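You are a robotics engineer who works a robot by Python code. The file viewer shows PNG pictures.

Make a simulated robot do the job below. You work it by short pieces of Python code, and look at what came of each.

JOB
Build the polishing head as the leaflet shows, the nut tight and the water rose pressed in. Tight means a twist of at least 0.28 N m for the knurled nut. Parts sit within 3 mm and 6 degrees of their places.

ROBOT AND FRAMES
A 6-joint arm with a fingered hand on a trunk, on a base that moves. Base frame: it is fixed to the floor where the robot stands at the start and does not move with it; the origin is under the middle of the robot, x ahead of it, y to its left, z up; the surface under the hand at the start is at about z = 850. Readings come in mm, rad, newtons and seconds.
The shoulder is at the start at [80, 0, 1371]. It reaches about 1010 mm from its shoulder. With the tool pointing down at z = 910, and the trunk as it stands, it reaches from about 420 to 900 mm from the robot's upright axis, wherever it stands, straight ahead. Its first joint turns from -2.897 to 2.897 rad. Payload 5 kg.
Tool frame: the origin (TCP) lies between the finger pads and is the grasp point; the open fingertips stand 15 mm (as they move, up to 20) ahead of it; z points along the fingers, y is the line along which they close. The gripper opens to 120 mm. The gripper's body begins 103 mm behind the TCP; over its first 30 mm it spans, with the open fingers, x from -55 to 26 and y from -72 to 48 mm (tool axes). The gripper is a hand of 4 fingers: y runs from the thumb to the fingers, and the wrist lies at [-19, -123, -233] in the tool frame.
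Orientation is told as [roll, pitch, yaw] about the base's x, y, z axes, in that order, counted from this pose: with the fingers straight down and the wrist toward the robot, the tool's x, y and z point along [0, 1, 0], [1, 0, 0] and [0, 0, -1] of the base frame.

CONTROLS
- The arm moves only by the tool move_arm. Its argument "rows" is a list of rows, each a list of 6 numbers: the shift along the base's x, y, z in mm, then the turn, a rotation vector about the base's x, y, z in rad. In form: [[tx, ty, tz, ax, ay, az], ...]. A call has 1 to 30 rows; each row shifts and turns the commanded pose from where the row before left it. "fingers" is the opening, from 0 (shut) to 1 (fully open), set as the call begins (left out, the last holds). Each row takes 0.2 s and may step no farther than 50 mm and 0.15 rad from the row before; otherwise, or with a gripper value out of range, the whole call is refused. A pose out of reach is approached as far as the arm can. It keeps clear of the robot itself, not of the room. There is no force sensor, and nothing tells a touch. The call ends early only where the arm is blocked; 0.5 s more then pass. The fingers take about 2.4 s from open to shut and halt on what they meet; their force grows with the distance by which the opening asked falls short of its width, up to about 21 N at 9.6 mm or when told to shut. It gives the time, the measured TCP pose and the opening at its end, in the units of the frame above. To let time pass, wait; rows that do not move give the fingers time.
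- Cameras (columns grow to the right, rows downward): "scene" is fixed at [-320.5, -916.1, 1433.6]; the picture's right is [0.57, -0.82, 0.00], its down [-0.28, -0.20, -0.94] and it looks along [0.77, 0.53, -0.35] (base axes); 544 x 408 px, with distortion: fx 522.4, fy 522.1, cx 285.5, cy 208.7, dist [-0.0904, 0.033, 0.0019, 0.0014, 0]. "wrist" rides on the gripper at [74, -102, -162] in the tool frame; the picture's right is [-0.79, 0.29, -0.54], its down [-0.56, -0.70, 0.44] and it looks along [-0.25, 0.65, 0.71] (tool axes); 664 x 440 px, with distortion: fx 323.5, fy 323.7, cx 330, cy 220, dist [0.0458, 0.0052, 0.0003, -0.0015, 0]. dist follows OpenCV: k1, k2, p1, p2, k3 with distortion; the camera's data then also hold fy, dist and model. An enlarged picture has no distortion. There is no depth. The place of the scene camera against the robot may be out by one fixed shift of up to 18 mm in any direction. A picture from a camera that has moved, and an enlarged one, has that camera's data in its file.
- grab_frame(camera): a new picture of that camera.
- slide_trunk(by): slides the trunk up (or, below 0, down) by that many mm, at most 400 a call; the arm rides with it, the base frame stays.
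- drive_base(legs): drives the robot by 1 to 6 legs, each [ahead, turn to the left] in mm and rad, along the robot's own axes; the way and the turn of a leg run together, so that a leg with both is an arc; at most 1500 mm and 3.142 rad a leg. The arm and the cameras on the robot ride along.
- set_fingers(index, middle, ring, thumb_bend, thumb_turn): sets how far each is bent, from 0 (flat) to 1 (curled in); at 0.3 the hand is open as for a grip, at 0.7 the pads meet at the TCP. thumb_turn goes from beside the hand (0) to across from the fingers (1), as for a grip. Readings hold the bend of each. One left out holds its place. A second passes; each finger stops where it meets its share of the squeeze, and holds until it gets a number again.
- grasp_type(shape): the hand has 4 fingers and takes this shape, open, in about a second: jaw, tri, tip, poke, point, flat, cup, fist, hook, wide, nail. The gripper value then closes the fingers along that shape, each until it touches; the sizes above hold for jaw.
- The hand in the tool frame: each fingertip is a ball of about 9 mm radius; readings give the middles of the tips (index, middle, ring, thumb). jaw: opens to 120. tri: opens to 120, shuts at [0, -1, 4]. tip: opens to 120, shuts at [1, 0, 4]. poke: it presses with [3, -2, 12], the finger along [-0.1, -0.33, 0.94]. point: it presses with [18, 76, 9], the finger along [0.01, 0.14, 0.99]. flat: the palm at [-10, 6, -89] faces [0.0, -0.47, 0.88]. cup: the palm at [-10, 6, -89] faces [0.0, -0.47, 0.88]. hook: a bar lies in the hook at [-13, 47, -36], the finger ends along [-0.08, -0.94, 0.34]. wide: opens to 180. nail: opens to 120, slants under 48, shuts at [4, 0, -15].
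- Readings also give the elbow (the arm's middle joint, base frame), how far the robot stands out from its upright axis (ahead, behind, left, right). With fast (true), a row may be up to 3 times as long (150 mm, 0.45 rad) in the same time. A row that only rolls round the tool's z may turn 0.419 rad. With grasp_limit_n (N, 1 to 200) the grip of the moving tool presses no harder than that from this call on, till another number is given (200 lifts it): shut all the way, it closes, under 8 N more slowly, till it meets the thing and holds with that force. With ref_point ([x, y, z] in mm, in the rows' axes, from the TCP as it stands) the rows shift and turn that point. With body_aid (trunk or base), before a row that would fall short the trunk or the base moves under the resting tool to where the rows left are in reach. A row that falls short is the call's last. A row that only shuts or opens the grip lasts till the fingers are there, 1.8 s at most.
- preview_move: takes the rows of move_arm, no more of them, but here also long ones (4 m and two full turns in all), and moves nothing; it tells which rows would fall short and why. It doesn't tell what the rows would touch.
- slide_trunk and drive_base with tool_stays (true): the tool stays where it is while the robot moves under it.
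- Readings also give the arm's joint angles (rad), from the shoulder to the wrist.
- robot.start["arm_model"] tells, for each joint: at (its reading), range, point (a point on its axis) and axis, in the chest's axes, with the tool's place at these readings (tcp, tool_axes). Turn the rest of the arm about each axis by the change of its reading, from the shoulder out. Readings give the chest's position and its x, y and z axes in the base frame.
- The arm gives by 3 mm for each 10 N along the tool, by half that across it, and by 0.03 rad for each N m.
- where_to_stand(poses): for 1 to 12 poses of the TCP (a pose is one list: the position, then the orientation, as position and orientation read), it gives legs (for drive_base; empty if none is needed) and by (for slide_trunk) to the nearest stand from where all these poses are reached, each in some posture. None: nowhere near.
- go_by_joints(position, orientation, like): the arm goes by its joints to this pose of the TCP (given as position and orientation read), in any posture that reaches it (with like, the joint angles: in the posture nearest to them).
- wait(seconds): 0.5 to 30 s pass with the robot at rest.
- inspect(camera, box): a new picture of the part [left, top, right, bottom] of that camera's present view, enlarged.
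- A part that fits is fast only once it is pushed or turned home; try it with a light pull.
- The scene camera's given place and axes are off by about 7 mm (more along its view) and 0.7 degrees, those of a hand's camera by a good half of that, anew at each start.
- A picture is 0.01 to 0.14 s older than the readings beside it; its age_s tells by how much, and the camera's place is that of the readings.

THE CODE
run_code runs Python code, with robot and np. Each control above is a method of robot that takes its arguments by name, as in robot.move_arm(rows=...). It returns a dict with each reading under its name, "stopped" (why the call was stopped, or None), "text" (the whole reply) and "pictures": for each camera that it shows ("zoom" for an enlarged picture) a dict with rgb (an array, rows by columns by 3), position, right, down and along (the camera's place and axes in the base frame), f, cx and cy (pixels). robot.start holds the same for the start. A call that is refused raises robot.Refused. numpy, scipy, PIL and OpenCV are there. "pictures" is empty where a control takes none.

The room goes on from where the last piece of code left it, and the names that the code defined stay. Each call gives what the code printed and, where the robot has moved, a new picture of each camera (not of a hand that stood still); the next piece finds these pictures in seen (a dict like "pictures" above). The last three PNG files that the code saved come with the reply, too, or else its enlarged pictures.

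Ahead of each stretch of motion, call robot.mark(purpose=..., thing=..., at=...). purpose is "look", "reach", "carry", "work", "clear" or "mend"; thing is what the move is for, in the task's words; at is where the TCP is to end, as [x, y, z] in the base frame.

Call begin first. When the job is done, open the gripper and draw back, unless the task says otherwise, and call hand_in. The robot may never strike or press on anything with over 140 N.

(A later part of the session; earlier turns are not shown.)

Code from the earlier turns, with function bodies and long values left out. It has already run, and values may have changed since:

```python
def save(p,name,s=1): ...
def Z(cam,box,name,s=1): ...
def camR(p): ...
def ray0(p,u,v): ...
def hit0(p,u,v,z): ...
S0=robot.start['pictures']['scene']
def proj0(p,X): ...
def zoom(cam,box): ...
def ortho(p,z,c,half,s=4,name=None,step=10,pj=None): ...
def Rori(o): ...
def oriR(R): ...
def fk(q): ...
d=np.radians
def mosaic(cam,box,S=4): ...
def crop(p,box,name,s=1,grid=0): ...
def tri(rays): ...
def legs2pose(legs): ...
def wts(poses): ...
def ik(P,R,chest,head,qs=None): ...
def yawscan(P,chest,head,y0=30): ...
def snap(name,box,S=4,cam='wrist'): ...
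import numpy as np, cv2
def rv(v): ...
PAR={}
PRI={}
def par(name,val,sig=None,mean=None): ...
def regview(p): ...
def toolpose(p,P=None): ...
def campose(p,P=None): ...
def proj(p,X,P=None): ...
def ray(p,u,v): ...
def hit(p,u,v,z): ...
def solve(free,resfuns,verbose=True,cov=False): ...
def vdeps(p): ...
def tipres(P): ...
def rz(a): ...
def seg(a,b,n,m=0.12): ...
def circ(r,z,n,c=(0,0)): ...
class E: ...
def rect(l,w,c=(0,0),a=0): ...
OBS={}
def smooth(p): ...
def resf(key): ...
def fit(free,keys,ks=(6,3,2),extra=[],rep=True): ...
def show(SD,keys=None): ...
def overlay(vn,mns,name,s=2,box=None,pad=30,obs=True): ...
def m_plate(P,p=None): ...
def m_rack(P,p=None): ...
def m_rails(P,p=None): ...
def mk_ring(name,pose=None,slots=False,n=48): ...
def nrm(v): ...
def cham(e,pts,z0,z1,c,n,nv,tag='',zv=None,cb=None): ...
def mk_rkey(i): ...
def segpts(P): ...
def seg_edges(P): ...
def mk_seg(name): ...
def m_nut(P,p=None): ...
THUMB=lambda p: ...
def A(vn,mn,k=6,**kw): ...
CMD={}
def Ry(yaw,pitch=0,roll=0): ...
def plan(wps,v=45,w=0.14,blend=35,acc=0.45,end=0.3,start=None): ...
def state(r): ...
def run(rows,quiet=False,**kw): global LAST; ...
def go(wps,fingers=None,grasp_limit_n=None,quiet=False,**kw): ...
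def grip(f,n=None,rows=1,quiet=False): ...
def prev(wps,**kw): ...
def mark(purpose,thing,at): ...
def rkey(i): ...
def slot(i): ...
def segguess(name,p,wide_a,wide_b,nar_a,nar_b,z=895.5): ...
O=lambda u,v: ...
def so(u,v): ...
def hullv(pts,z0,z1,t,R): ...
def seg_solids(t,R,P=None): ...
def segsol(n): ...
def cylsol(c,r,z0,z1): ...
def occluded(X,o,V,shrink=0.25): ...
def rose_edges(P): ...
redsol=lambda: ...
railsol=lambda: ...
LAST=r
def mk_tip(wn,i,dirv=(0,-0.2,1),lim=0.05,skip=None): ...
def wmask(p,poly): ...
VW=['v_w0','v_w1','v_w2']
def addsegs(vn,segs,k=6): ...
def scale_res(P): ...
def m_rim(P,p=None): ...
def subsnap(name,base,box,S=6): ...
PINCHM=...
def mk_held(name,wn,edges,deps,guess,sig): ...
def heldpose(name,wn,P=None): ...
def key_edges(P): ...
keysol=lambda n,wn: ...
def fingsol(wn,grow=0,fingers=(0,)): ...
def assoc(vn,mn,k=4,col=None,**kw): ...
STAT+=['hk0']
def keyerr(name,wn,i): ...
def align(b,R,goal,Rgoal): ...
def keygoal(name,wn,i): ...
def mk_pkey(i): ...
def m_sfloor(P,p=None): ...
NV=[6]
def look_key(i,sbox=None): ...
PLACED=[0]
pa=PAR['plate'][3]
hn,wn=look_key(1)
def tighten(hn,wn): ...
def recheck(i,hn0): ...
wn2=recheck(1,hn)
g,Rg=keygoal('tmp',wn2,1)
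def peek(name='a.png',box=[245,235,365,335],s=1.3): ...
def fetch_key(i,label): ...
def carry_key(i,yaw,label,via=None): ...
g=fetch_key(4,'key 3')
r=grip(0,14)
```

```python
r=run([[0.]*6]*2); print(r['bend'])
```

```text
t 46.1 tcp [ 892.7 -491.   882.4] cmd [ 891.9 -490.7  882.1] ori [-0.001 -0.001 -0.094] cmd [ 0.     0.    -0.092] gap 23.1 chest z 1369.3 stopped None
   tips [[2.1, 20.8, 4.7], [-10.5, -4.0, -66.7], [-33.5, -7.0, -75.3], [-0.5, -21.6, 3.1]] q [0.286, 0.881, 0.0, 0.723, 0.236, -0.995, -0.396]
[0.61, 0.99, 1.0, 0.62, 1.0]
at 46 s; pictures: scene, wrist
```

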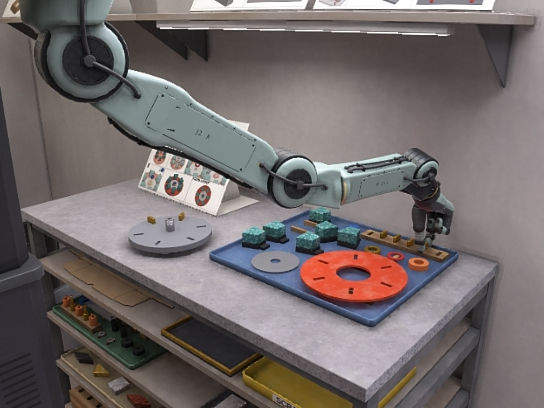

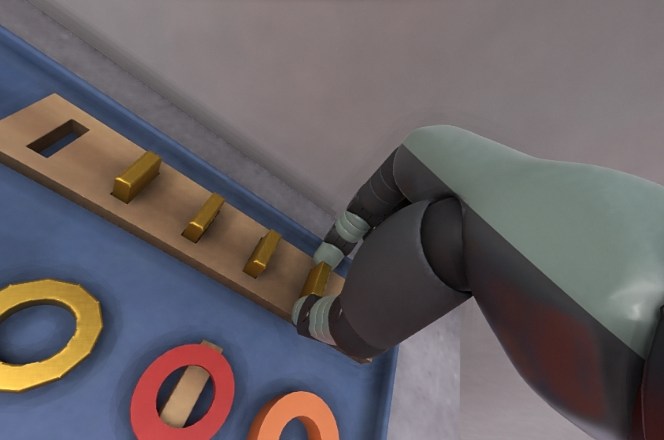

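```python
mark('carry','key 3',CMD['p']+[0,0,2]); r=run([[0,0,2.,0,0,0],[0.]*6]); print(r['bend']); peek()
```

```text
t 46.9 tcp [ 890.7 -490.5  883.4] cmd [ 891.9 -490.7  884.1] ori [-0.001  0.001 -0.094] cmd [ 0.     0.    -0.092] gap 24.1 chest z 1369.3 stopped None
   tips [[1.5, 20.0, 4.0], [-11.0, -2.7, -70.2], [-33.1, -5.9, -76.4], [-0.5, -18.8, 2.9]] q [0.286, 0.881, 0.0, 0.73, 0.232, -1.004, -0.393]
[0.62, 1.0, 1.0, 0.62, 1.0]
at 47 s; pictures: scene, wrist, a.png
```

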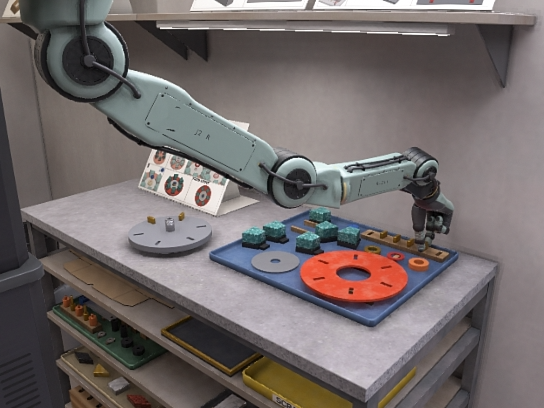

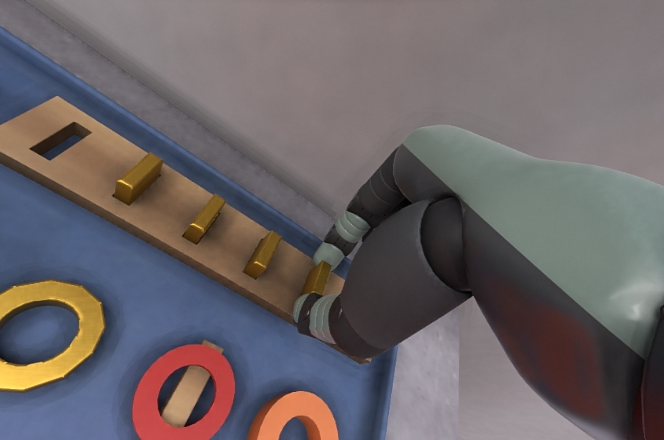

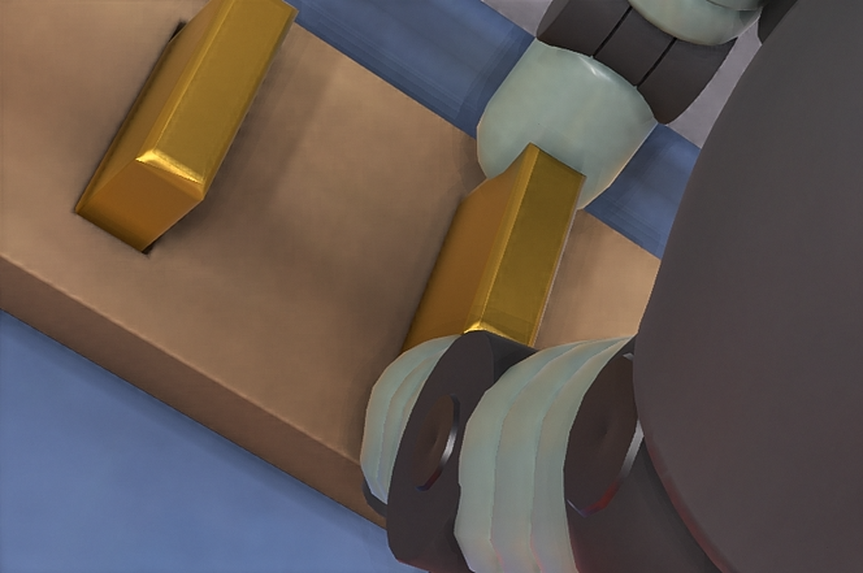

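```python
r=carry_key(3,pa,'key 3')
hn,wn=look_key(3); tighten(hn,wn); keyerr(hn,wn,3)
```

```text
t 52.3 tcp [499.3  66.7 911.2] cmd [499.7  67.7 911.5] ori [ 0.003 -0.003  0.406] cmd [-0.     0.     0.407] gap 24.5 chest z 1369.3 stopped None
   tips [[0.8, 20.6, 4.4], [-11.0, -2.7, -70.2], [-32.1, -4.7, -78.2], [-0.5, -18.8, 2.9]] q [-0.864, 0.003, 0.0, 2.234, -0.192, -1.614, 0.253]
w9 (955, 1578, 3) cam in tool [  73.8655 -100.33   -161.4808] [-0.788   0.2896 -0.5434 -0.5612 -0.7008  0.4403 -0.2533  0.6519  0.7148]
('w9', 'plate') 17 med 0.09; ('w9', 'rim') 12 med 0.25; 
  v_w9 [ 0.0703  0.5805 -0.1758  0.0001  0.     -0.0001] +- [0.145 0.037 0.174 0.    0.    0.   ]
('w9z', 'hk_w9') 31 med 0.18; ('s9', 'hk_w9') 18 med 0.24; 
  hk_w9 [ 0.2676  2.4714  2.4562  0.0153 -0.0366  0.0052] +- [0.152 0.055 0.085 0.003 0.002 0.007]
key bottom in slot axes [-1.1259 -0.5181  6.9675] angles deg [-1.9979  0.2113 -0.763 ]
actual-cmd [ 0.3992 -0.2629 -0.6851] [ 0.0016 -0.002  -0.0005]
  hk_w9 [ 0.7661  2.3941  2.2935  0.0115 -0.0351  0.0238] +- [0.133 0.06  0.098 0.003 0.002 0.007]
key bottom in slot axes [-1.1245 -0.4815  6.8105] angles deg [-1.9007  1.2692 -0.9981]
at 52 s; pictures: scene, wrist, a.png, b.png, c.png
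```

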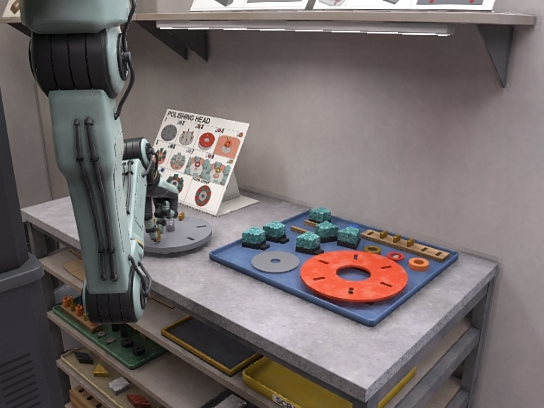

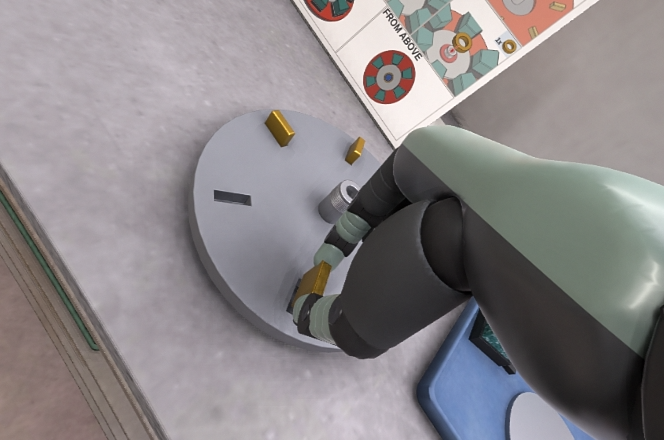

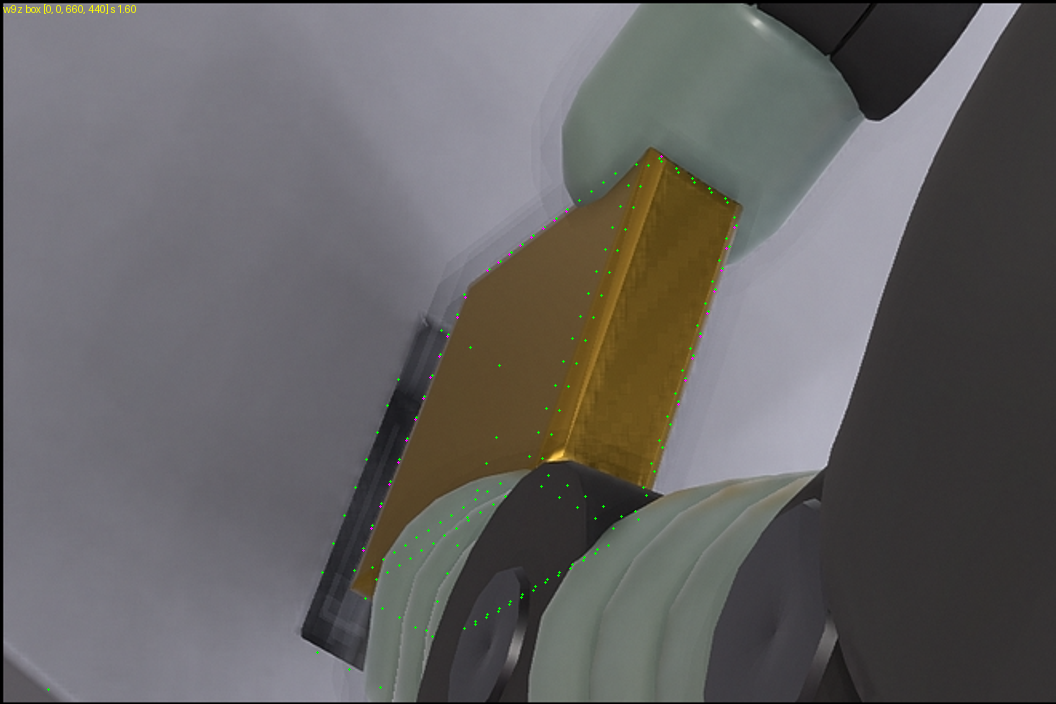

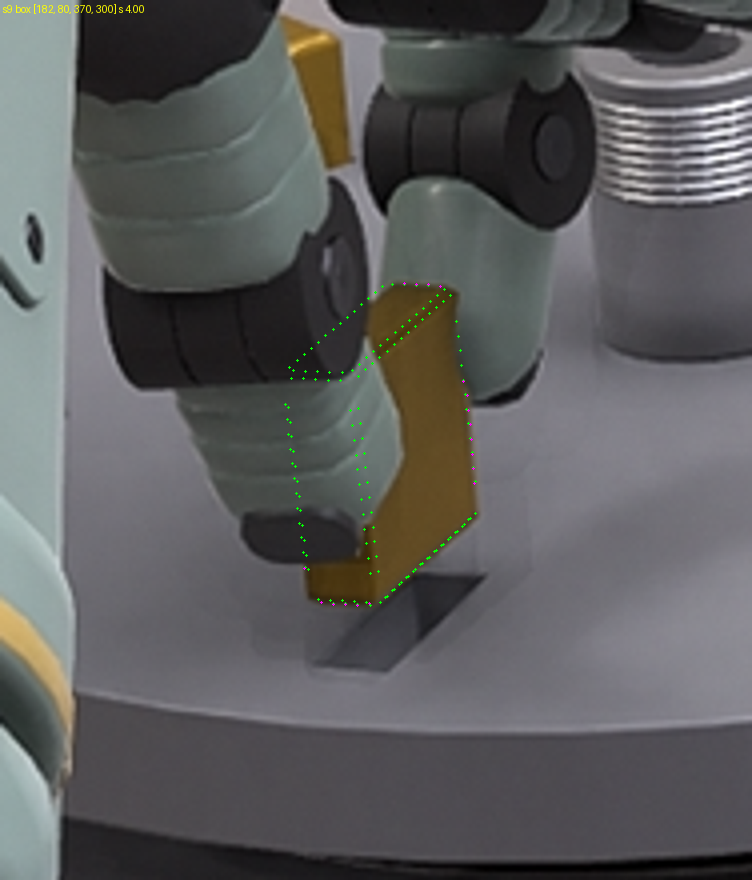

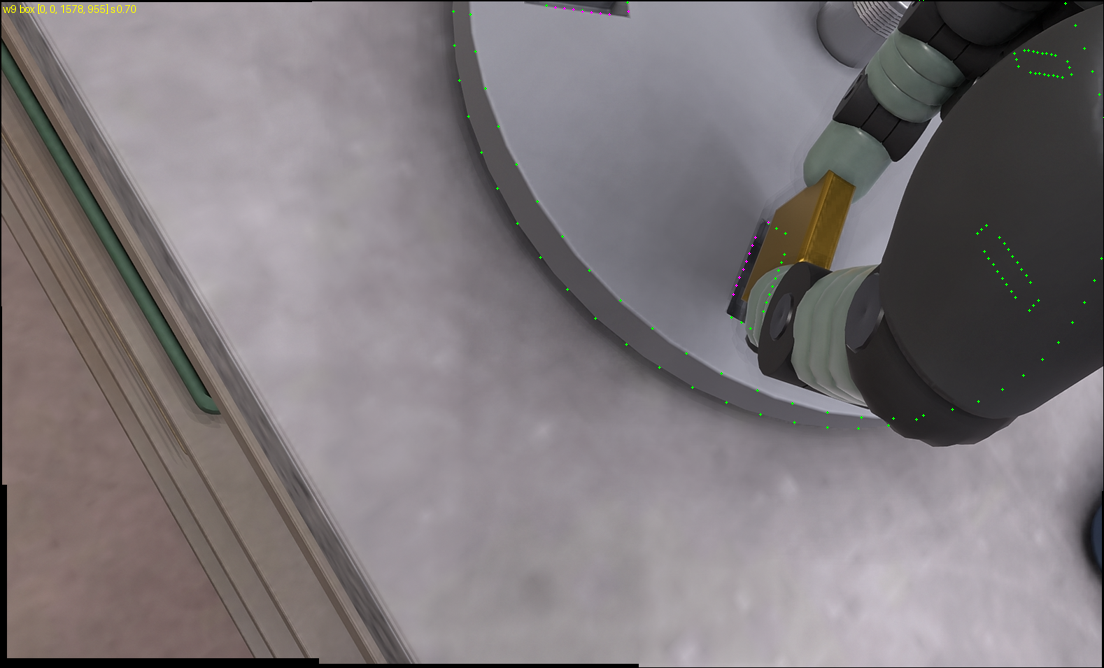

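```python
PRI[hn][1][0]=0.5; fit([hn],[k for k in OBS if k[1]==hn],ks=(0,3),rep=False)
g,Rg=keygoal(hn,wn,3)
r=go([(g+[0,0,3.0],Rg),g+[0,0,1],g+[0,0,-7.5]],v=4,blend=1,acc=0.5,end=0.5,w=0.02)
peek(); Z('scene',[120,205,210,273],'b.png',1.6)
```

```text
key bottom in slot axes [-1.1616 -0.5061  6.9284] angles deg [-1.9831  0.6208 -0.9204]
t 53.8 tcp [499.1  64.5 897. ] cmd [499.   65.8 897. ] ori [ 0.032 -0.012  0.43 ] cmd [ 0.035 -0.01   0.422] gap 24.5 chest z 1369.3 stopped None
   tips [[0.8, 20.6, 4.4], [-11.0, -2.7, -70.2], [-32.1, -4.7, -78.2], [-0.5, -18.8, 2.9]] q [-0.834, -0.031, 0.0, 2.22, -0.138, -1.545, 0.236]
at 54 s; pictures: scene, wrist, a.png, b.png
```

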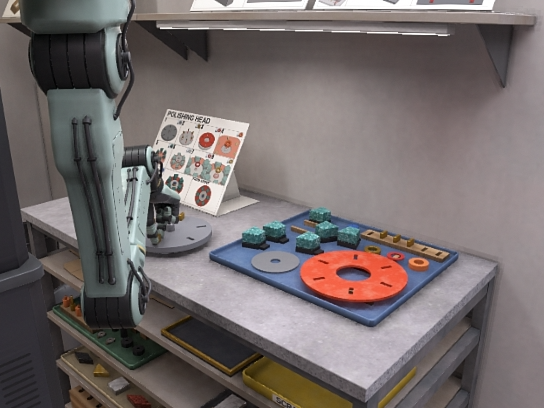

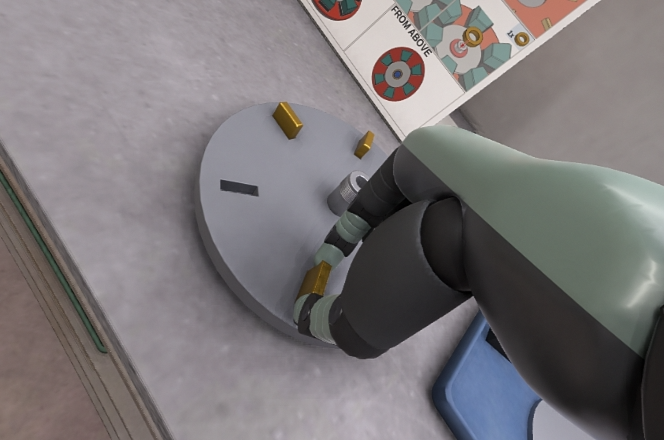

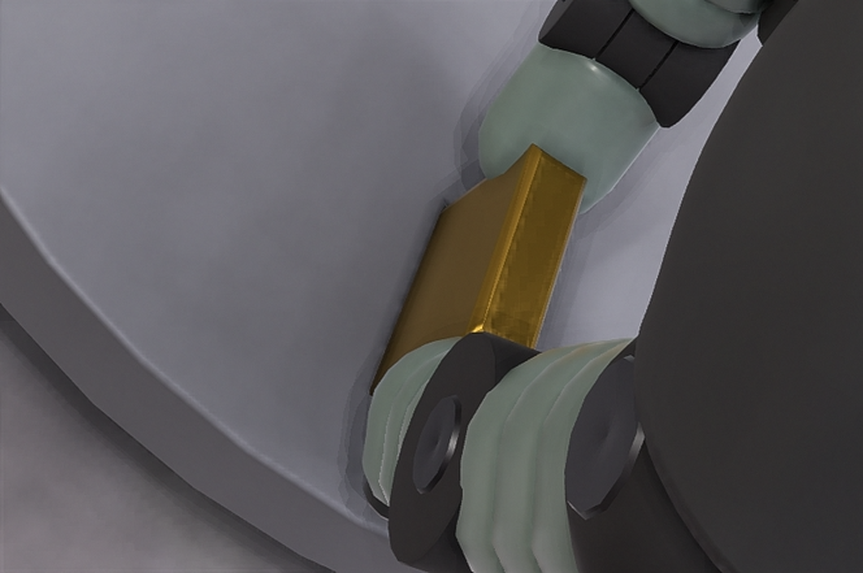

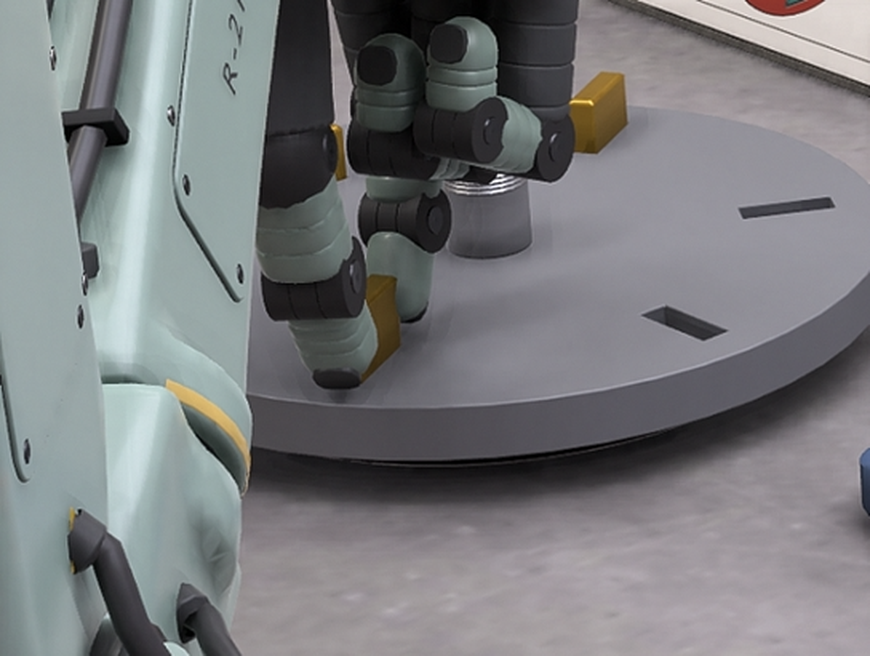

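```python
def fetch_key(i,label):
    Rk=Ry(PAR['rack'][3]-0.005); g=rkey(i)+[0,0,-4.6]-Rk@np.array([0.15,-1.0,4.6])+[-0.3,0,0.7]
    mark('reach',label,g); p0=CMD['p'].copy()
    go([p0+[0,0,60],(g+[-25,15,75],Rk),g+[0,0,30],g],end=0.16,blend=30)
    return g
def tipgap(r): t=np.array(r['fingertips']); return t[0,1]-t[3,1]
def look_key(i,box=[20,200,420,440]):
    NV[0]+=1; wn='w%d'%NV[0]; sn='s%d'%NV[0]; hn='hk_'+wn
    W=snap(wn,box,4); regview(W); W['masks']=[wmask(W,PINCHM)]
    Wz=subsnap(wn+'z',wn,[255,245,365,318]); Wz['masks']=[]
    c=proj(dict(S0,cam='scene',R=camR(S0)),slot(i)+[0,0,15])[0]
    S=snap(sn,[c[0]-45,c[1]-34,c[0]+45,c[1]+34],6,'scene'); regview(S)
    t=W['tips']; mk_held(hn,wn,key_edges,['key_d'],[(t[0][1]+t[3][1])/2,0.2,0.0,0.02,0,0],[.3,1.5,1.5,.04,.06,.02])
    placed=list(PLACED)
    others=lambda:[hullv(rect(28,10),0,17,slot(j),rz(PAR['plate'][3]+j*np.pi/3)) for j in placed]
    sol=lambda:keysol(hn,wn)+[cylsol(PAR['plate'],12.5,880,914)]+others()
    A(wn,'plate',k=10,no=['rim','bore']+['slot%d'%j for j in placed],solids=sol); A(wn,'rim',k=10,sig=2,solids=sol,behind=others)
    SD=fit(['v_'+wn],[(wn,'plate'),(wn,'rim')],ks=(0,6,3)); show(SD); VW.append('v_'+wn)
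    ks=[]
    if A(wn+'z',hn,k=16,sil=True,col='brass',solids=lambda:fingsol(wn),sig=0.8): ks.append((wn+'z',hn))
    if A(sn,hn,k=5,sil=True,col='brass',solids=lambda:fingsol(wn)+[cylsol(PAR['plate'],12.5,880,914)],behind=others): ks.append((sn,hn))
    SD=fit([hn],ks,ks=(0,8,5,3)); show(SD); STAT.append(hn)
    overlay(wn+'z',[hn,'plate'],'a.png',1.4,box=[0,0,660,440]); overlay(sn,[hn],'b.png',3,pad=70)
    keyerr(hn,wn,i); print('actual-cmd',toolpose(W)[0]-CMD['p'],oriR(toolpose(W)[1])-oriR(CMD['R']))
    return hn,wn
mark('clear','key 3',CMD['p']); r=grip(43/120,quiet=True); PLACED.append(3)
g=fetch_key(3,'key 4')
r=grip(0,14)
assert 36<tipgap(r)<41.5
r=carry_key(4,pa+np.pi/3,'key 4')
hn,wn=look_key(4,[175,95,410,360])
```

```text
t 59.7 tcp [ 896.1 -450.6  882.9] cmd [ 895.1 -450.8  883.8] ori [-0.002  0.    -0.094] cmd [ 0.     0.    -0.092] gap 43.9 chest z 1369.3 stopped None
   tips [[0.0, 30.0, 4.6], [-10.7, -5.1, -56.3], [-33.0, -7.4, -66.1], [0.3, -31.4, 2.6]] q [0.227, 0.833, 0.0, 0.829, 0.187, -1.042, -0.314]
t 61.2 tcp [ 897.  -450.8  885.1] cmd [ 895.1 -450.8  883.8] ori [-0.002 -0.002 -0.094] cmd [ 0.     0.    -0.092] gap 23.6 chest z 1369.3 stopped None
   tips [[2.5, 17.7, 4.4], [-10.4, -4.6, -59.0], [-33.0, -8.3, -68.4], [-0.6, -21.6, 3.1]] q [0.225, 0.831, 0.0, 0.829, 0.185, -1.038, -0.314]
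t 65.9 tcp [569.   19.7 911.2] cmd [568.8  19.6 911.5] ori [0.003 0.    1.456] cmd [0.    0.    1.454] gap 21.4 chest z 1369.3 stopped None
   tips [[3.0, 16.2, 5.1], [-11.5, -3.2, -70.5], [-33.0, -4.6, -76.7], [1.7, -21.6, 2.9]] q [-0.401, 0.255, 0.0, 1.909, 0.62, -1.838, -0.922]
w10 (1058, 937, 3) cam in tool [  73.5637 -100.4316 -162.08  ] [-0.7885  0.2906 -0.5421 -0.5619 -0.6989  0.4426 -0.2502  0.6535  0.7143]
('w10', 'plate') 28 med 0.24; ('w10', 'rim') 37 med 0.83; 
  v_w10 [ 0.0826  0.3816  0.2509  0.0003  0.0002 -0.0008] +- [0.051 0.12  0.122 0.    0.    0.   ]
('w10z', 'hk_w10') 24 med 0.11; 
  hk_w10 [-2.6772  0.5097 -0.1127  0.0269  0.0041 -0.0054] +- [0.287 0.255 0.56  0.007 0.004 0.012]
key bottom in slot axes [ 0.535  -0.2011  5.0995] angles deg [ 0.4514 -0.3664  0.1555]
actual-cmd [0.4539 1.3895 0.0356] [ 0.004  -0.0008  0.0039]
at 66 s; pictures: scene, wrist, a.png, b.png
```

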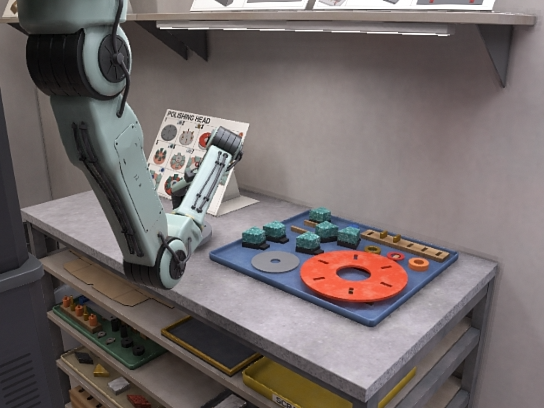

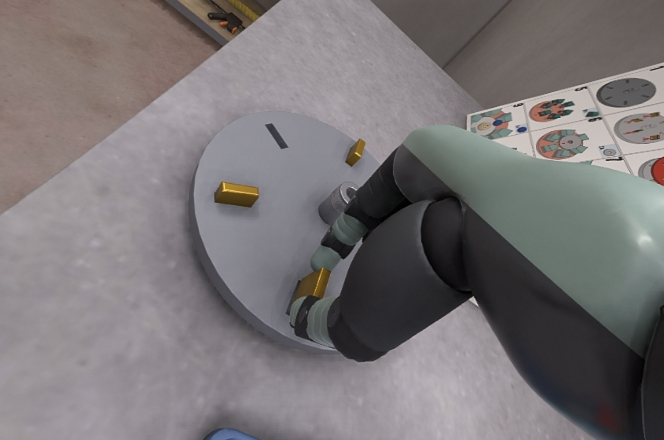

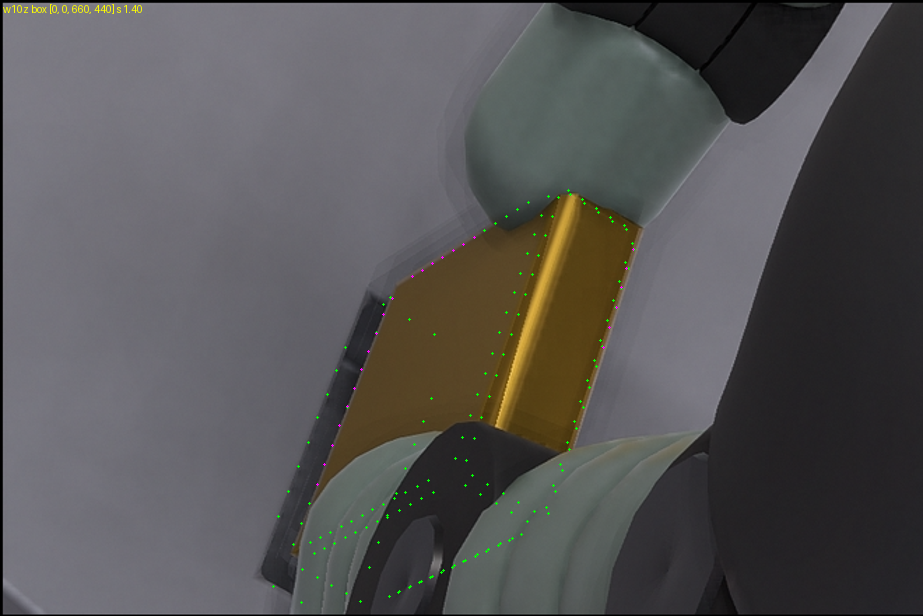

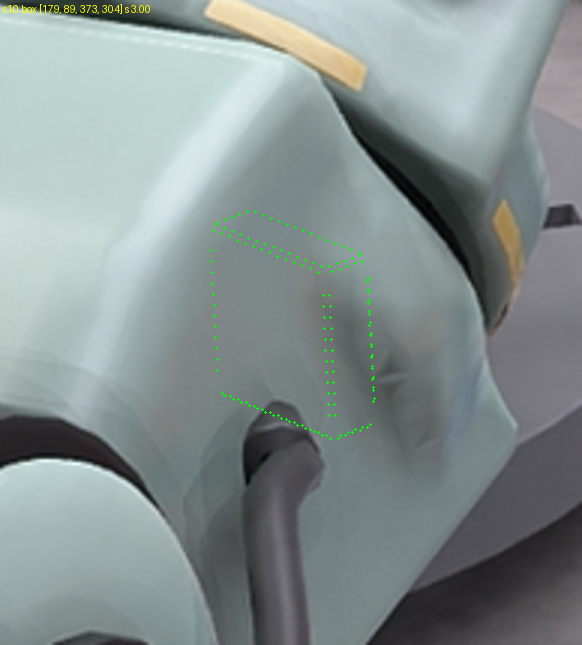

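```python
def recheck(i,hn0,box=[20,200,420,440]):
    NV[0]+=1; wn='w%d'%NV[0]; hn='hk_'+wn
    W=snap(wn,box,4); regview(W); W['masks']=[wmask(W,PINCHM)]
    Wz=subsnap(wn+'z',wn,[255,245,365,318]); Wz['masks']=[]
    t=W['tips']; h=PAR[hn0].copy(); h[0]=0.5*h[0]+0.25*(t[0][1]+t[3][1])
    mk_held(hn,wn,key_edges,['key_d'],h,[.3,.5,.4,.02,.02,.01]); placed=list(PLACED)
    others=lambda:[hullv(rect(28,10),0,17,slot(j),rz(PAR['plate'][3]+j*np.pi/3)) for j in placed]
    sol=lambda:keysol(hn,wn)+[cylsol(PAR['plate'],12.5,880,914)]+others()
    assoc(wn,'plate',k=10,no=['rim','bore']+['slot%d'%j for j in placed],solids=sol); assoc(wn,'rim',k=10,sig=2,solids=sol,behind=others)
    SD=fit(['v_'+wn],[(wn,'plate'),(wn,'rim')],ks=(0,6,3))
    assoc(wn+'z',hn,k=10,sil=True,col='brass',solids=lambda:fingsol(wn),sig=0.8); SD=fit([hn],[(wn+'z',hn)],ks=(0,5,3)); show(SD)
    b,R=keyerr(hn,wn,i); print('actual-cmd',toolpose(W)[0]-CMD['p'],oriR(toolpose(W)[1])-oriR(CMD['R']))
    overlay(wn+'z',[hn,'plate'],'b.png',1.4,box=[0,0,660,440])
    return hn,wn,np.linalg.norm((b-slot(i))[:2])
def insert_key(hn,wn,i):
    g,Rg=keygoal(hn,wn,i); dep=min(10.3,9.8-PAR[hn][2]); h0=CMD['p'][2]-g[2]
    r=go([(g+[0,0,min(h0-0.3,2.5)],Rg),g+[0,0,-dep]],v=4,blend=0.7,acc=0.35,end=0.5,w=0.02); peek(s=1.0); return r
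g,Rg=keygoal(hn,wn,4)
r=go([(g+[0,0,3],Rg),g+[0,0,1.7]],v=3,blend=1,acc=0.7,end=0.5)
hn,wn,e=recheck(4,hn,[175,95,410,360])
if e<1.0: insert_key(hn,wn,4)
```

```text
key bottom in slot axes [ 0.535  -0.2011  5.0995] angles deg [ 0.4514 -0.3664  0.1555]
t 66.6 tcp [569.   20.4 907.9] cmd [568.8  20.3 908. ] ori [-0.002  0.006  1.458] cmd [-0.008  0.006  1.451] gap 21.4 chest z 1369.3 stopped None
   tips [[3.0, 16.2, 5.1], [-11.5, -3.2, -70.5], [-33.0, -4.6, -76.7], [1.7, -21.6, 2.9]] q [-0.405, 0.251, 0.0, 1.906, 0.609, -1.831, -0.929]
w11 (1058, 937, 3) cam in tool [  74.1897 -101.0008 -162.8456] [-0.7892  0.287  -0.543  -0.5592 -0.7013  0.4421 -0.254   0.6525  0.7139]
('w11', 'plate') 26 med 0.12; ('w11', 'rim') 37 med 0.91; 
('w11z', 'hk_w11') 24 med 0.14; 
  hk_w11 [-2.7021  0.4836 -0.1518  0.0301  0.0034 -0.0061] +- [0.225 0.148 0.308 0.005 0.003 0.008]
key bottom in slot axes [0.8379 0.3323 1.0355] angles deg [ 0.0541 -0.0345  0.2581]
actual-cmd [ 0.7116  0.5351 -0.5978] [ 0.0056 -0.0006  0.0052]
key bottom in slot axes [0.8379 0.3323 1.0355] angles deg [ 0.0541 -0.0345  0.2581]
t 68.0 tcp [569.1  21.  896.9] cmd [568.5  21.2 897.1] ori [-0.01   0.007  1.45 ] cmd [-0.009  0.007  1.447] gap 21.1 chest z 1369.3 stopped None
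   tips [[3.0, 16.2, 5.1], [-11.5, -3.2, -70.5], [-33.0, -4.6, -76.7], [1.7, -21.6, 2.9]] q [-0.408, 0.234, 0.0, 1.895, 0.597, -1.799, -0.944]
at 68 s; pictures: scene, wrist, b.png, a.png
```

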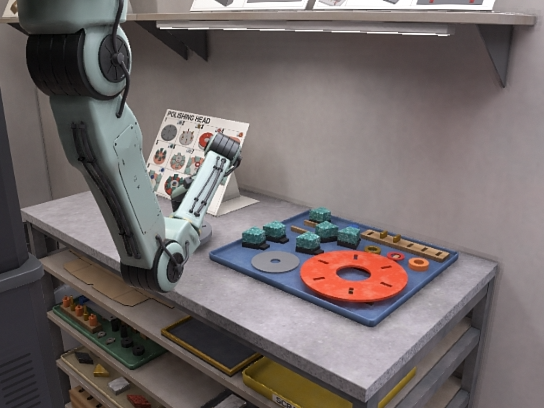

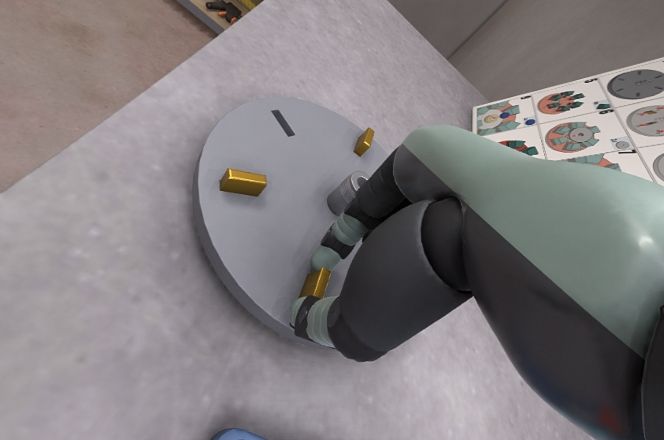

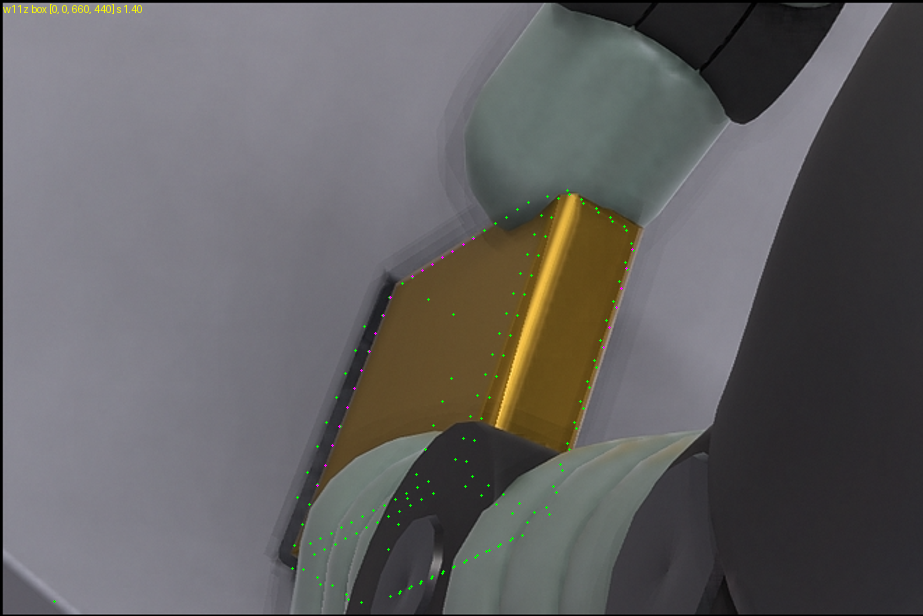

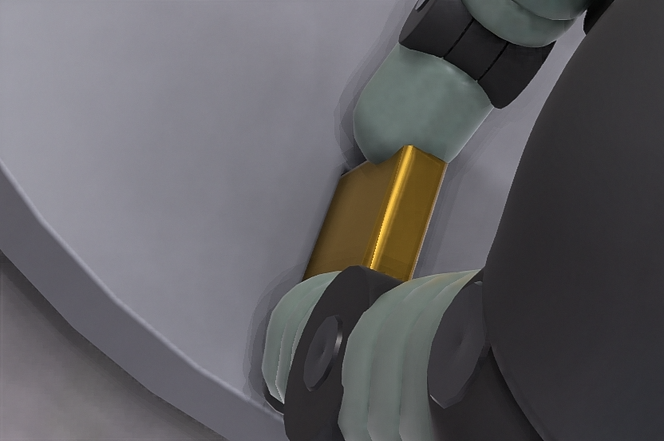

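```python
def carry_key(i,yaw,label,via=None,h=3.5):
    s=slot(i); Rs=Ry(yaw-0.028); t=np.array(LAST['fingertips']); tgt=s+[0,0,27+h]-Rs@[0.4,(t[0,1]+t[3,1])/2,0]-[0.3,0.4,0]
    mark('carry',label,tgt); p0=CMD['p'].copy()
    rows=plan([p0+[0,0,22]],v=12,acc=0.4,end=1)
    rows+=plan([p0+[-10,10,75]]+(via or [])+[(tgt+[0,0,55],Rs),tgt],start=(p0+[0,0,22],CMD['R']),end=0.1)
    return run(rows)
mark('clear','key 4',CMD['p']); r=grip(43/120,quiet=True); PLACED.append(4)
g=fetch_key(2,'key 5')
r=grip(0,14)
assert 36<tipgap(r)<41.5
r=carry_key(5,pa-np.pi/3,'key 5')
hn,wn=look_key(5)
```

```text
t 73.7 tcp [ 901.5 -411.1  884.2] cmd [ 898.6 -411.   883.8] ori [ 0.001  0.    -0.091] cmd [ 0.     0.    -0.092] gap 44.4 chest z 1369.3 stopped None
   tips [[-0.1, 30.0, 4.0], [-11.2, -3.9, -56.2], [-33.6, -8.0, -65.6], [-0.2, -31.8, 3.0]] q [0.171, 0.796, 0.0, 0.899, 0.15, -1.065, -0.244]
t 75.2 tcp [ 900.3 -409.7  883.5] cmd [ 898.6 -411.   883.8] ori [ 0.001  0.    -0.091] cmd [ 0.     0.    -0.092] gap 23.8 chest z 1369.3 stopped None
   tips [[1.1, 16.4, 4.0], [-10.9, -4.1, -59.2], [-32.6, -7.8, -67.8], [-0.2, -21.7, 3.4]] q [0.169, 0.794, 0.0, 0.899, 0.15, -1.063, -0.244]
t 80.0 tcp [648.4  53.5 908.1] cmd [647.1  52.6 910. ] ori [-0.002  0.004 -0.631] cmd [ 0.    0.   -0.64] gap 23.1 chest z 1369.3 stopped None
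   tips [[1.1, 16.4, 4.0], [-10.5, -2.8, -68.0], [-32.7, -4.6, -78.0], [-0.2, -21.7, 3.4]] q [-0.838, 0.403, 0.0, 1.67, -0.649, -1.836, 1.08]
w12 (955, 1578, 3) cam in tool [  73.343  -101.5354 -162.0422] [-0.7904  0.2865 -0.5415 -0.5583 -0.7007  0.4442 -0.2522  0.6534  0.7138]
('w12', 'plate') 4 med 0.12; ('w12', 'rim') 22 med 0.28; 
  v_w12 [-0.7514  0.4587  0.3123  0.      0.     -0.    ] +- [0.153 0.193 0.244 0.    0.    0.   ]
('w12z', 'hk_w12') 25 med 0.33; ('s12', 'hk_w12') 44 med 0.41; 
  hk_w12 [-2.0961 -0.1999  0.1812  0.0468 -0.0068 -0.0129] +- [0.12  0.05  0.054 0.004 0.002 0.006]
key bottom in slot axes [ 0.7512 -0.1682  2.3594] angles deg [-0.4155 -0.5902  1.5199]
actual-cmd [ 0.6177  0.9715 -1.5039] [0.     0.0022 0.0077]
at 80 s; pictures: scene, wrist, a.png, b.png
```

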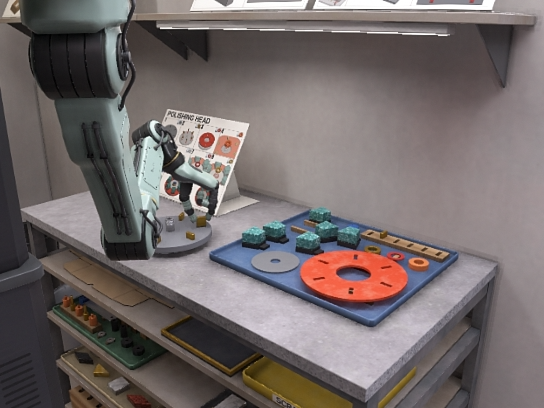

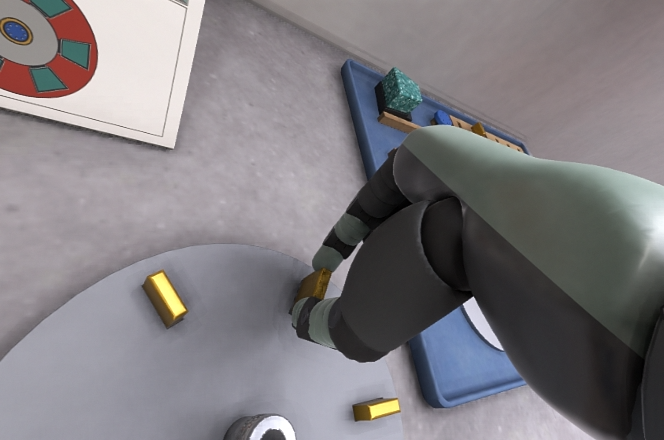

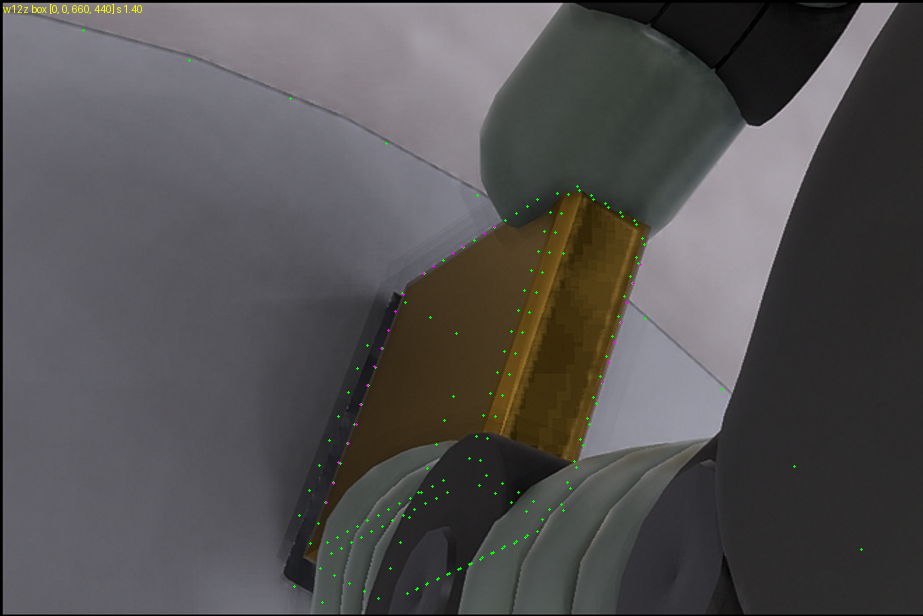

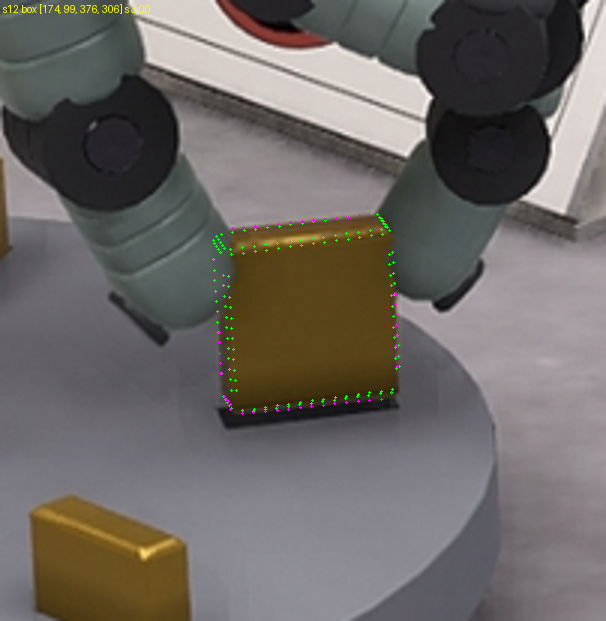

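```python
sn='s'+wn[1:]
assoc(wn+'z','plate',k=6,tags=['slot5'],solids=lambda:keysol(hn,wn)+fingsol(wn),sig=0.8,thr=1.5)
SD=fit([hn,'v_'+wn],[(wn,'plate'),(wn,'rim'),(wn+'z','plate'),(wn+'z',hn),(sn,hn)],ks=(0,4,3)); show(SD)
b,R=keyerr(hn,wn,5)
overlay(wn+'z',[hn,'plate'],'b.png',1.4,box=[0,0,660,440])
if np.linalg.norm((b-slot(5))[:2])<1.3: insert_key(hn,wn,5)
```

```text
('w12', 'plate') 4 med 2.03; ('w12', 'rim') 22 med 0.70; ('w12z', 'plate') 7 med 0.55; ('w12z', 'hk_w12') 26 med 0.46; ('s12', 'hk_w12') 44 med 0.45; 
  hk_w12 [-2.199  -0.0148  0.5924  0.0412 -0.0084 -0.0115] +- [0.172 0.101 0.201 0.004 0.002 0.006]
  v_w12 [-0.5364  0.5144 -0.275  -0.0001  0.0001  0.    ] +- [0.093 0.135 0.202 0.    0.    0.   ]
key bottom in slot axes [0.7585 0.143  2.1836] angles deg [-0.5066 -0.5085  1.208 ]
key bottom in slot axes [0.7585 0.143  2.1836] angles deg [-0.5066 -0.5085  1.208 ]
t 81.5 tcp [646.1  53.2 898.1] cmd [646.5  52.5 898.5] ori [ 0.008  0.007 -0.653] cmd [ 0.008  0.009 -0.661] gap 23.1 chest z 1369.3 stopped None
   tips [[1.1, 16.4, 4.0], [-10.5, -2.8, -68.0], [-32.7, -4.6, -78.0], [-0.2, -21.7, 3.4]] q [-0.836, 0.394, 0.0, 1.656, -0.642, -1.822, 1.119]
at 81 s; pictures: scene, wrist, b.png, a.png
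```

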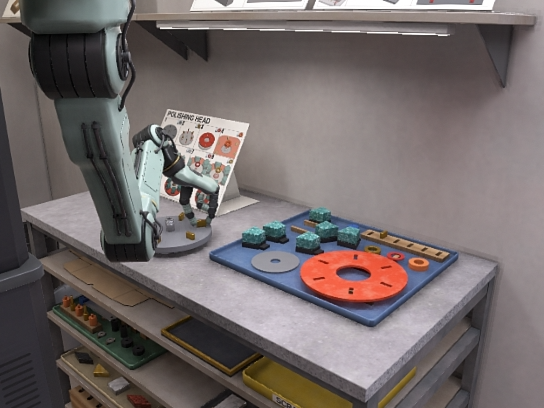

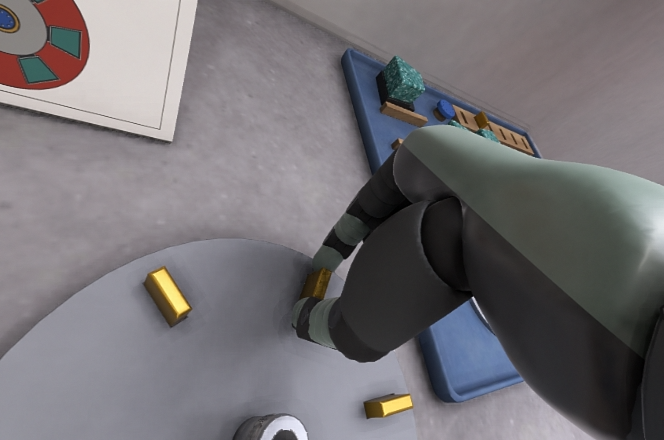

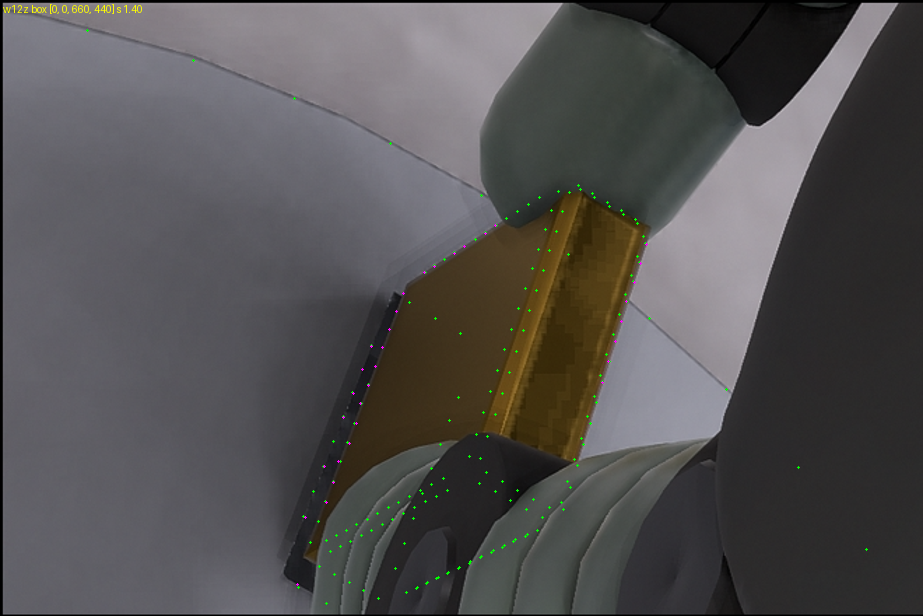

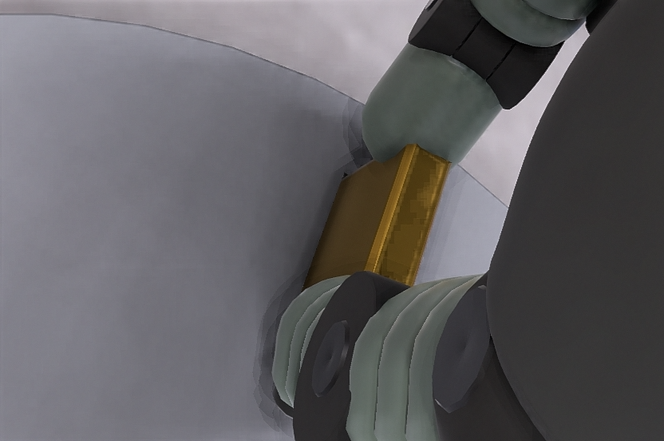

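```python
def yawrange(P,dz,y0,step=8):
    ch=np.array([68.3,-209.5,1370.3+dz]); out=[]
    for sg in (-1,1):
        q=None; last=None
        for yw in range(y0,y0+sg*220,sg*step):
            q,e,el=ik(P,Rori([0,0,d(yw)]),ch,-0.136,q)
            if e>0.5 or abs(q[5])>1.985 or q[3]<0.45: break
            last=yw
        out.append(last)
    return out
sl=lambda i,z:[*slot(i)[:2],z]
for dz in (40,70,100):
    print('dz',dz)
    for n,P,y0 in [('rk1',[901,-371,884],-10),('slot2 lo',sl(2,897),40),('slot2 hi',sl(2,940),40),('centre',[576,104,915],40),('centre hi',[576,104,950],40)]+[('seg%d'%i,sl(i,935),40) for i in range(6)]+[('orange',[809,-508,870],-25),('washer',[815,-446,870],-25),('rose',[905,-276,880],-10),('sF',[910,-169,890],0),('sE',[828,-310,890],0),('sD',[819,-238,890],0),('sC',[732,-243,890],0),('sB',[742,-128,890],0),('sA',[676,-110,890],0)]:
        print('  ',n,yawrange(P,dz,y0),end=';')
    print()
```

```text
dz 40
   rk1 [-58, 22];   slot2 lo [-40, 136];   slot2 hi [-24, 128];   centre [-48, 128];   centre hi [-40, 120];   seg0 [-64, 152];   seg1 [-48, 152];   seg2 [-32, 128];   seg3 [-24, 112];   seg4 [-40, 104];   seg5 [-56, 120];   orange [-97, 31];   washer [-97, 39];   rose [-58, 30];   sF [-48, 40];   sE [-96, 64];   sD [-96, 80];   sC [-104, 128];   sB [-104, 128];   sA [-80, 112];
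dz 70
   rk1 [-50, 14];   slot2 lo [-48, 144];   slot2 hi [-32, 136];   centre [-56, 136];   centre hi [-40, 128];   seg0 [-88, 144];   seg1 [-56, 168];   seg2 [-32, 136];   seg3 [-32, 120];   seg4 [-48, 112];   seg5 [-64, 136];   orange [-89, 23];   washer [-89, 31];   rose [-50, 22];   sF [-40, 32];   sE [-88, 56];   sD [-96, 72];   sC [-136, 120];   sB [-120, 120];   sA [-88, 128];
dz 100
   rk1 [-42, -2];   slot2 lo [-56, 160];   slot2 hi [-40, 144];   centre [-64, 152];   centre hi [-48, 136];   seg0 [-80, 136];   seg1 [-88, 160];   seg2 [-40, 144];   seg3 [-40, 128];   seg4 [-56, 120];   seg5 [-72, 168];   orange [-81, 15];   washer [-81, 31];   rose [-42, 14];   sF [-32, 24];   sE [-88, 48];   sD [-88, 64];   sC [-128, 104];   sB [-112, 112];   sA [-96, 160];
at 81 s; pictures: none, as the robot has not moved
```

```python
mark('clear','key 5',CMD['p']+[0,0,85]); r=grip(43/120,quiet=True); PLACED.append(5)
r=robot.slide_trunk(by=85); LAST=r; CMD['p']=CMD['p']+[0,0,85]; state(r)
Rk=Ry(PAR['rack'][3]-0.005); g=rkey(1)+[0,0,-4.6]-Rk@np.array([0.15,-1.0,4.6])+[-1.0,0,0.9]
wps=[(g+[-25,15,75],Rk),g+[0,0,30],g]
print(prev(wps).split('\n')[0])
s=slot(2); print(robot.preview_move(rows=plan([(s+[0,0,80],Ry(pa-np.pi/3+0.15)),(s+[0,0,45],Ry(pa-np.pi/3-0.028)),s+[0,0,17]]))['text'].split('\n')[0])
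```

```text
t 84.8 tcp [649.   53.3 982.4] cmd [646.5  52.5 983.5] ori [ 0.008  0.007 -0.653] cmd [ 0.008  0.009 -0.661] gap 44.7 chest z 1454.2 stopped None
   tips [[0.1, 30.2, 3.4], [-11.1, -3.6, -55.5], [-33.4, -8.0, -66.6], [-0.5, -31.6, 2.5]] q [-0.838, 0.394, 0.0, 1.655, -0.642, -1.822, 1.119]
every row is in reach
every row is in reach
at 85 s; pictures: scene, wrist
```

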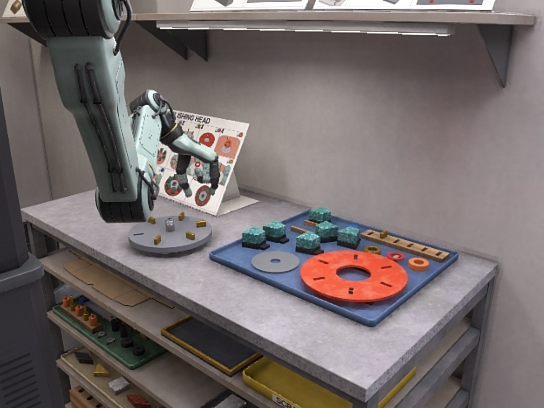

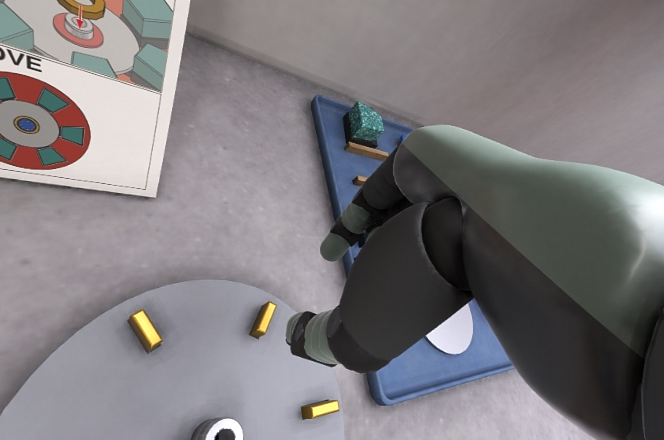

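```python
mark('reach','key 6',g)
go(wps,end=0.16,blend=30)
OPENM=[(280,335),(285,312),(300,303),(335,300),(345,260),(380,215),(400,120),(664,120),(664,440),(600,440),(500,370),(470,300),(385,372),(345,372),(300,365)]
NV[0]+=1; wn='w%d'%NV[0]
W=snap(wn,[100,150,400,360],4); regview(W); W['masks']=[wmask(W,OPENM)]
assoc(wn,'rk1',k=12,sil=True,tags=['top','tsh','ver'],thr=2); assoc(wn,'rack',k=12,no=['bot','ver']); assoc(wn,'rose',k=12,tags=['o'],sil=True,col='blue',sig=2)
SD=fit(['v_'+wn],[(wn,'rk1'),(wn,'rack')],ks=(0,8,4)); print('actual-cmd',toolpose(W)[0]-CMD['p'])
overlay(wn,['rk1','rack'],'a.png',1,box=[0,0,W['rgb'].shape[1],W['rgb'].shape[0]])
```

```text
t 88.3 tcp [ 901.5 -372.   884.4] cmd [ 901.4 -371.2  884. ] ori [-0.004 -0.002 -0.091] cmd [ 0.     0.    -0.092] gap 44.7 chest z 1454.3 stopped None
   tips [[0.1, 30.2, 3.4], [-11.1, -3.6, -55.5], [-33.4, -8.0, -66.6], [-0.5, -31.6, 2.5]] q [0.11, 0.798, 0.0, 0.648, 0.126, -0.806, -0.213]
w13 (840, 1191, 3) cam in tool [  74.4008 -100.5145 -161.7002] [-0.789   0.2884 -0.5426 -0.5605 -0.6997  0.4431 -0.2518  0.6537  0.7136]
('w13', 'rk1') 16 med 1.01; ('w13', 'rack') 19 med 0.18; 
actual-cmd [ 1.1148 -0.2734  0.0321]
at 88 s; pictures: scene, wrist, a.png
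```

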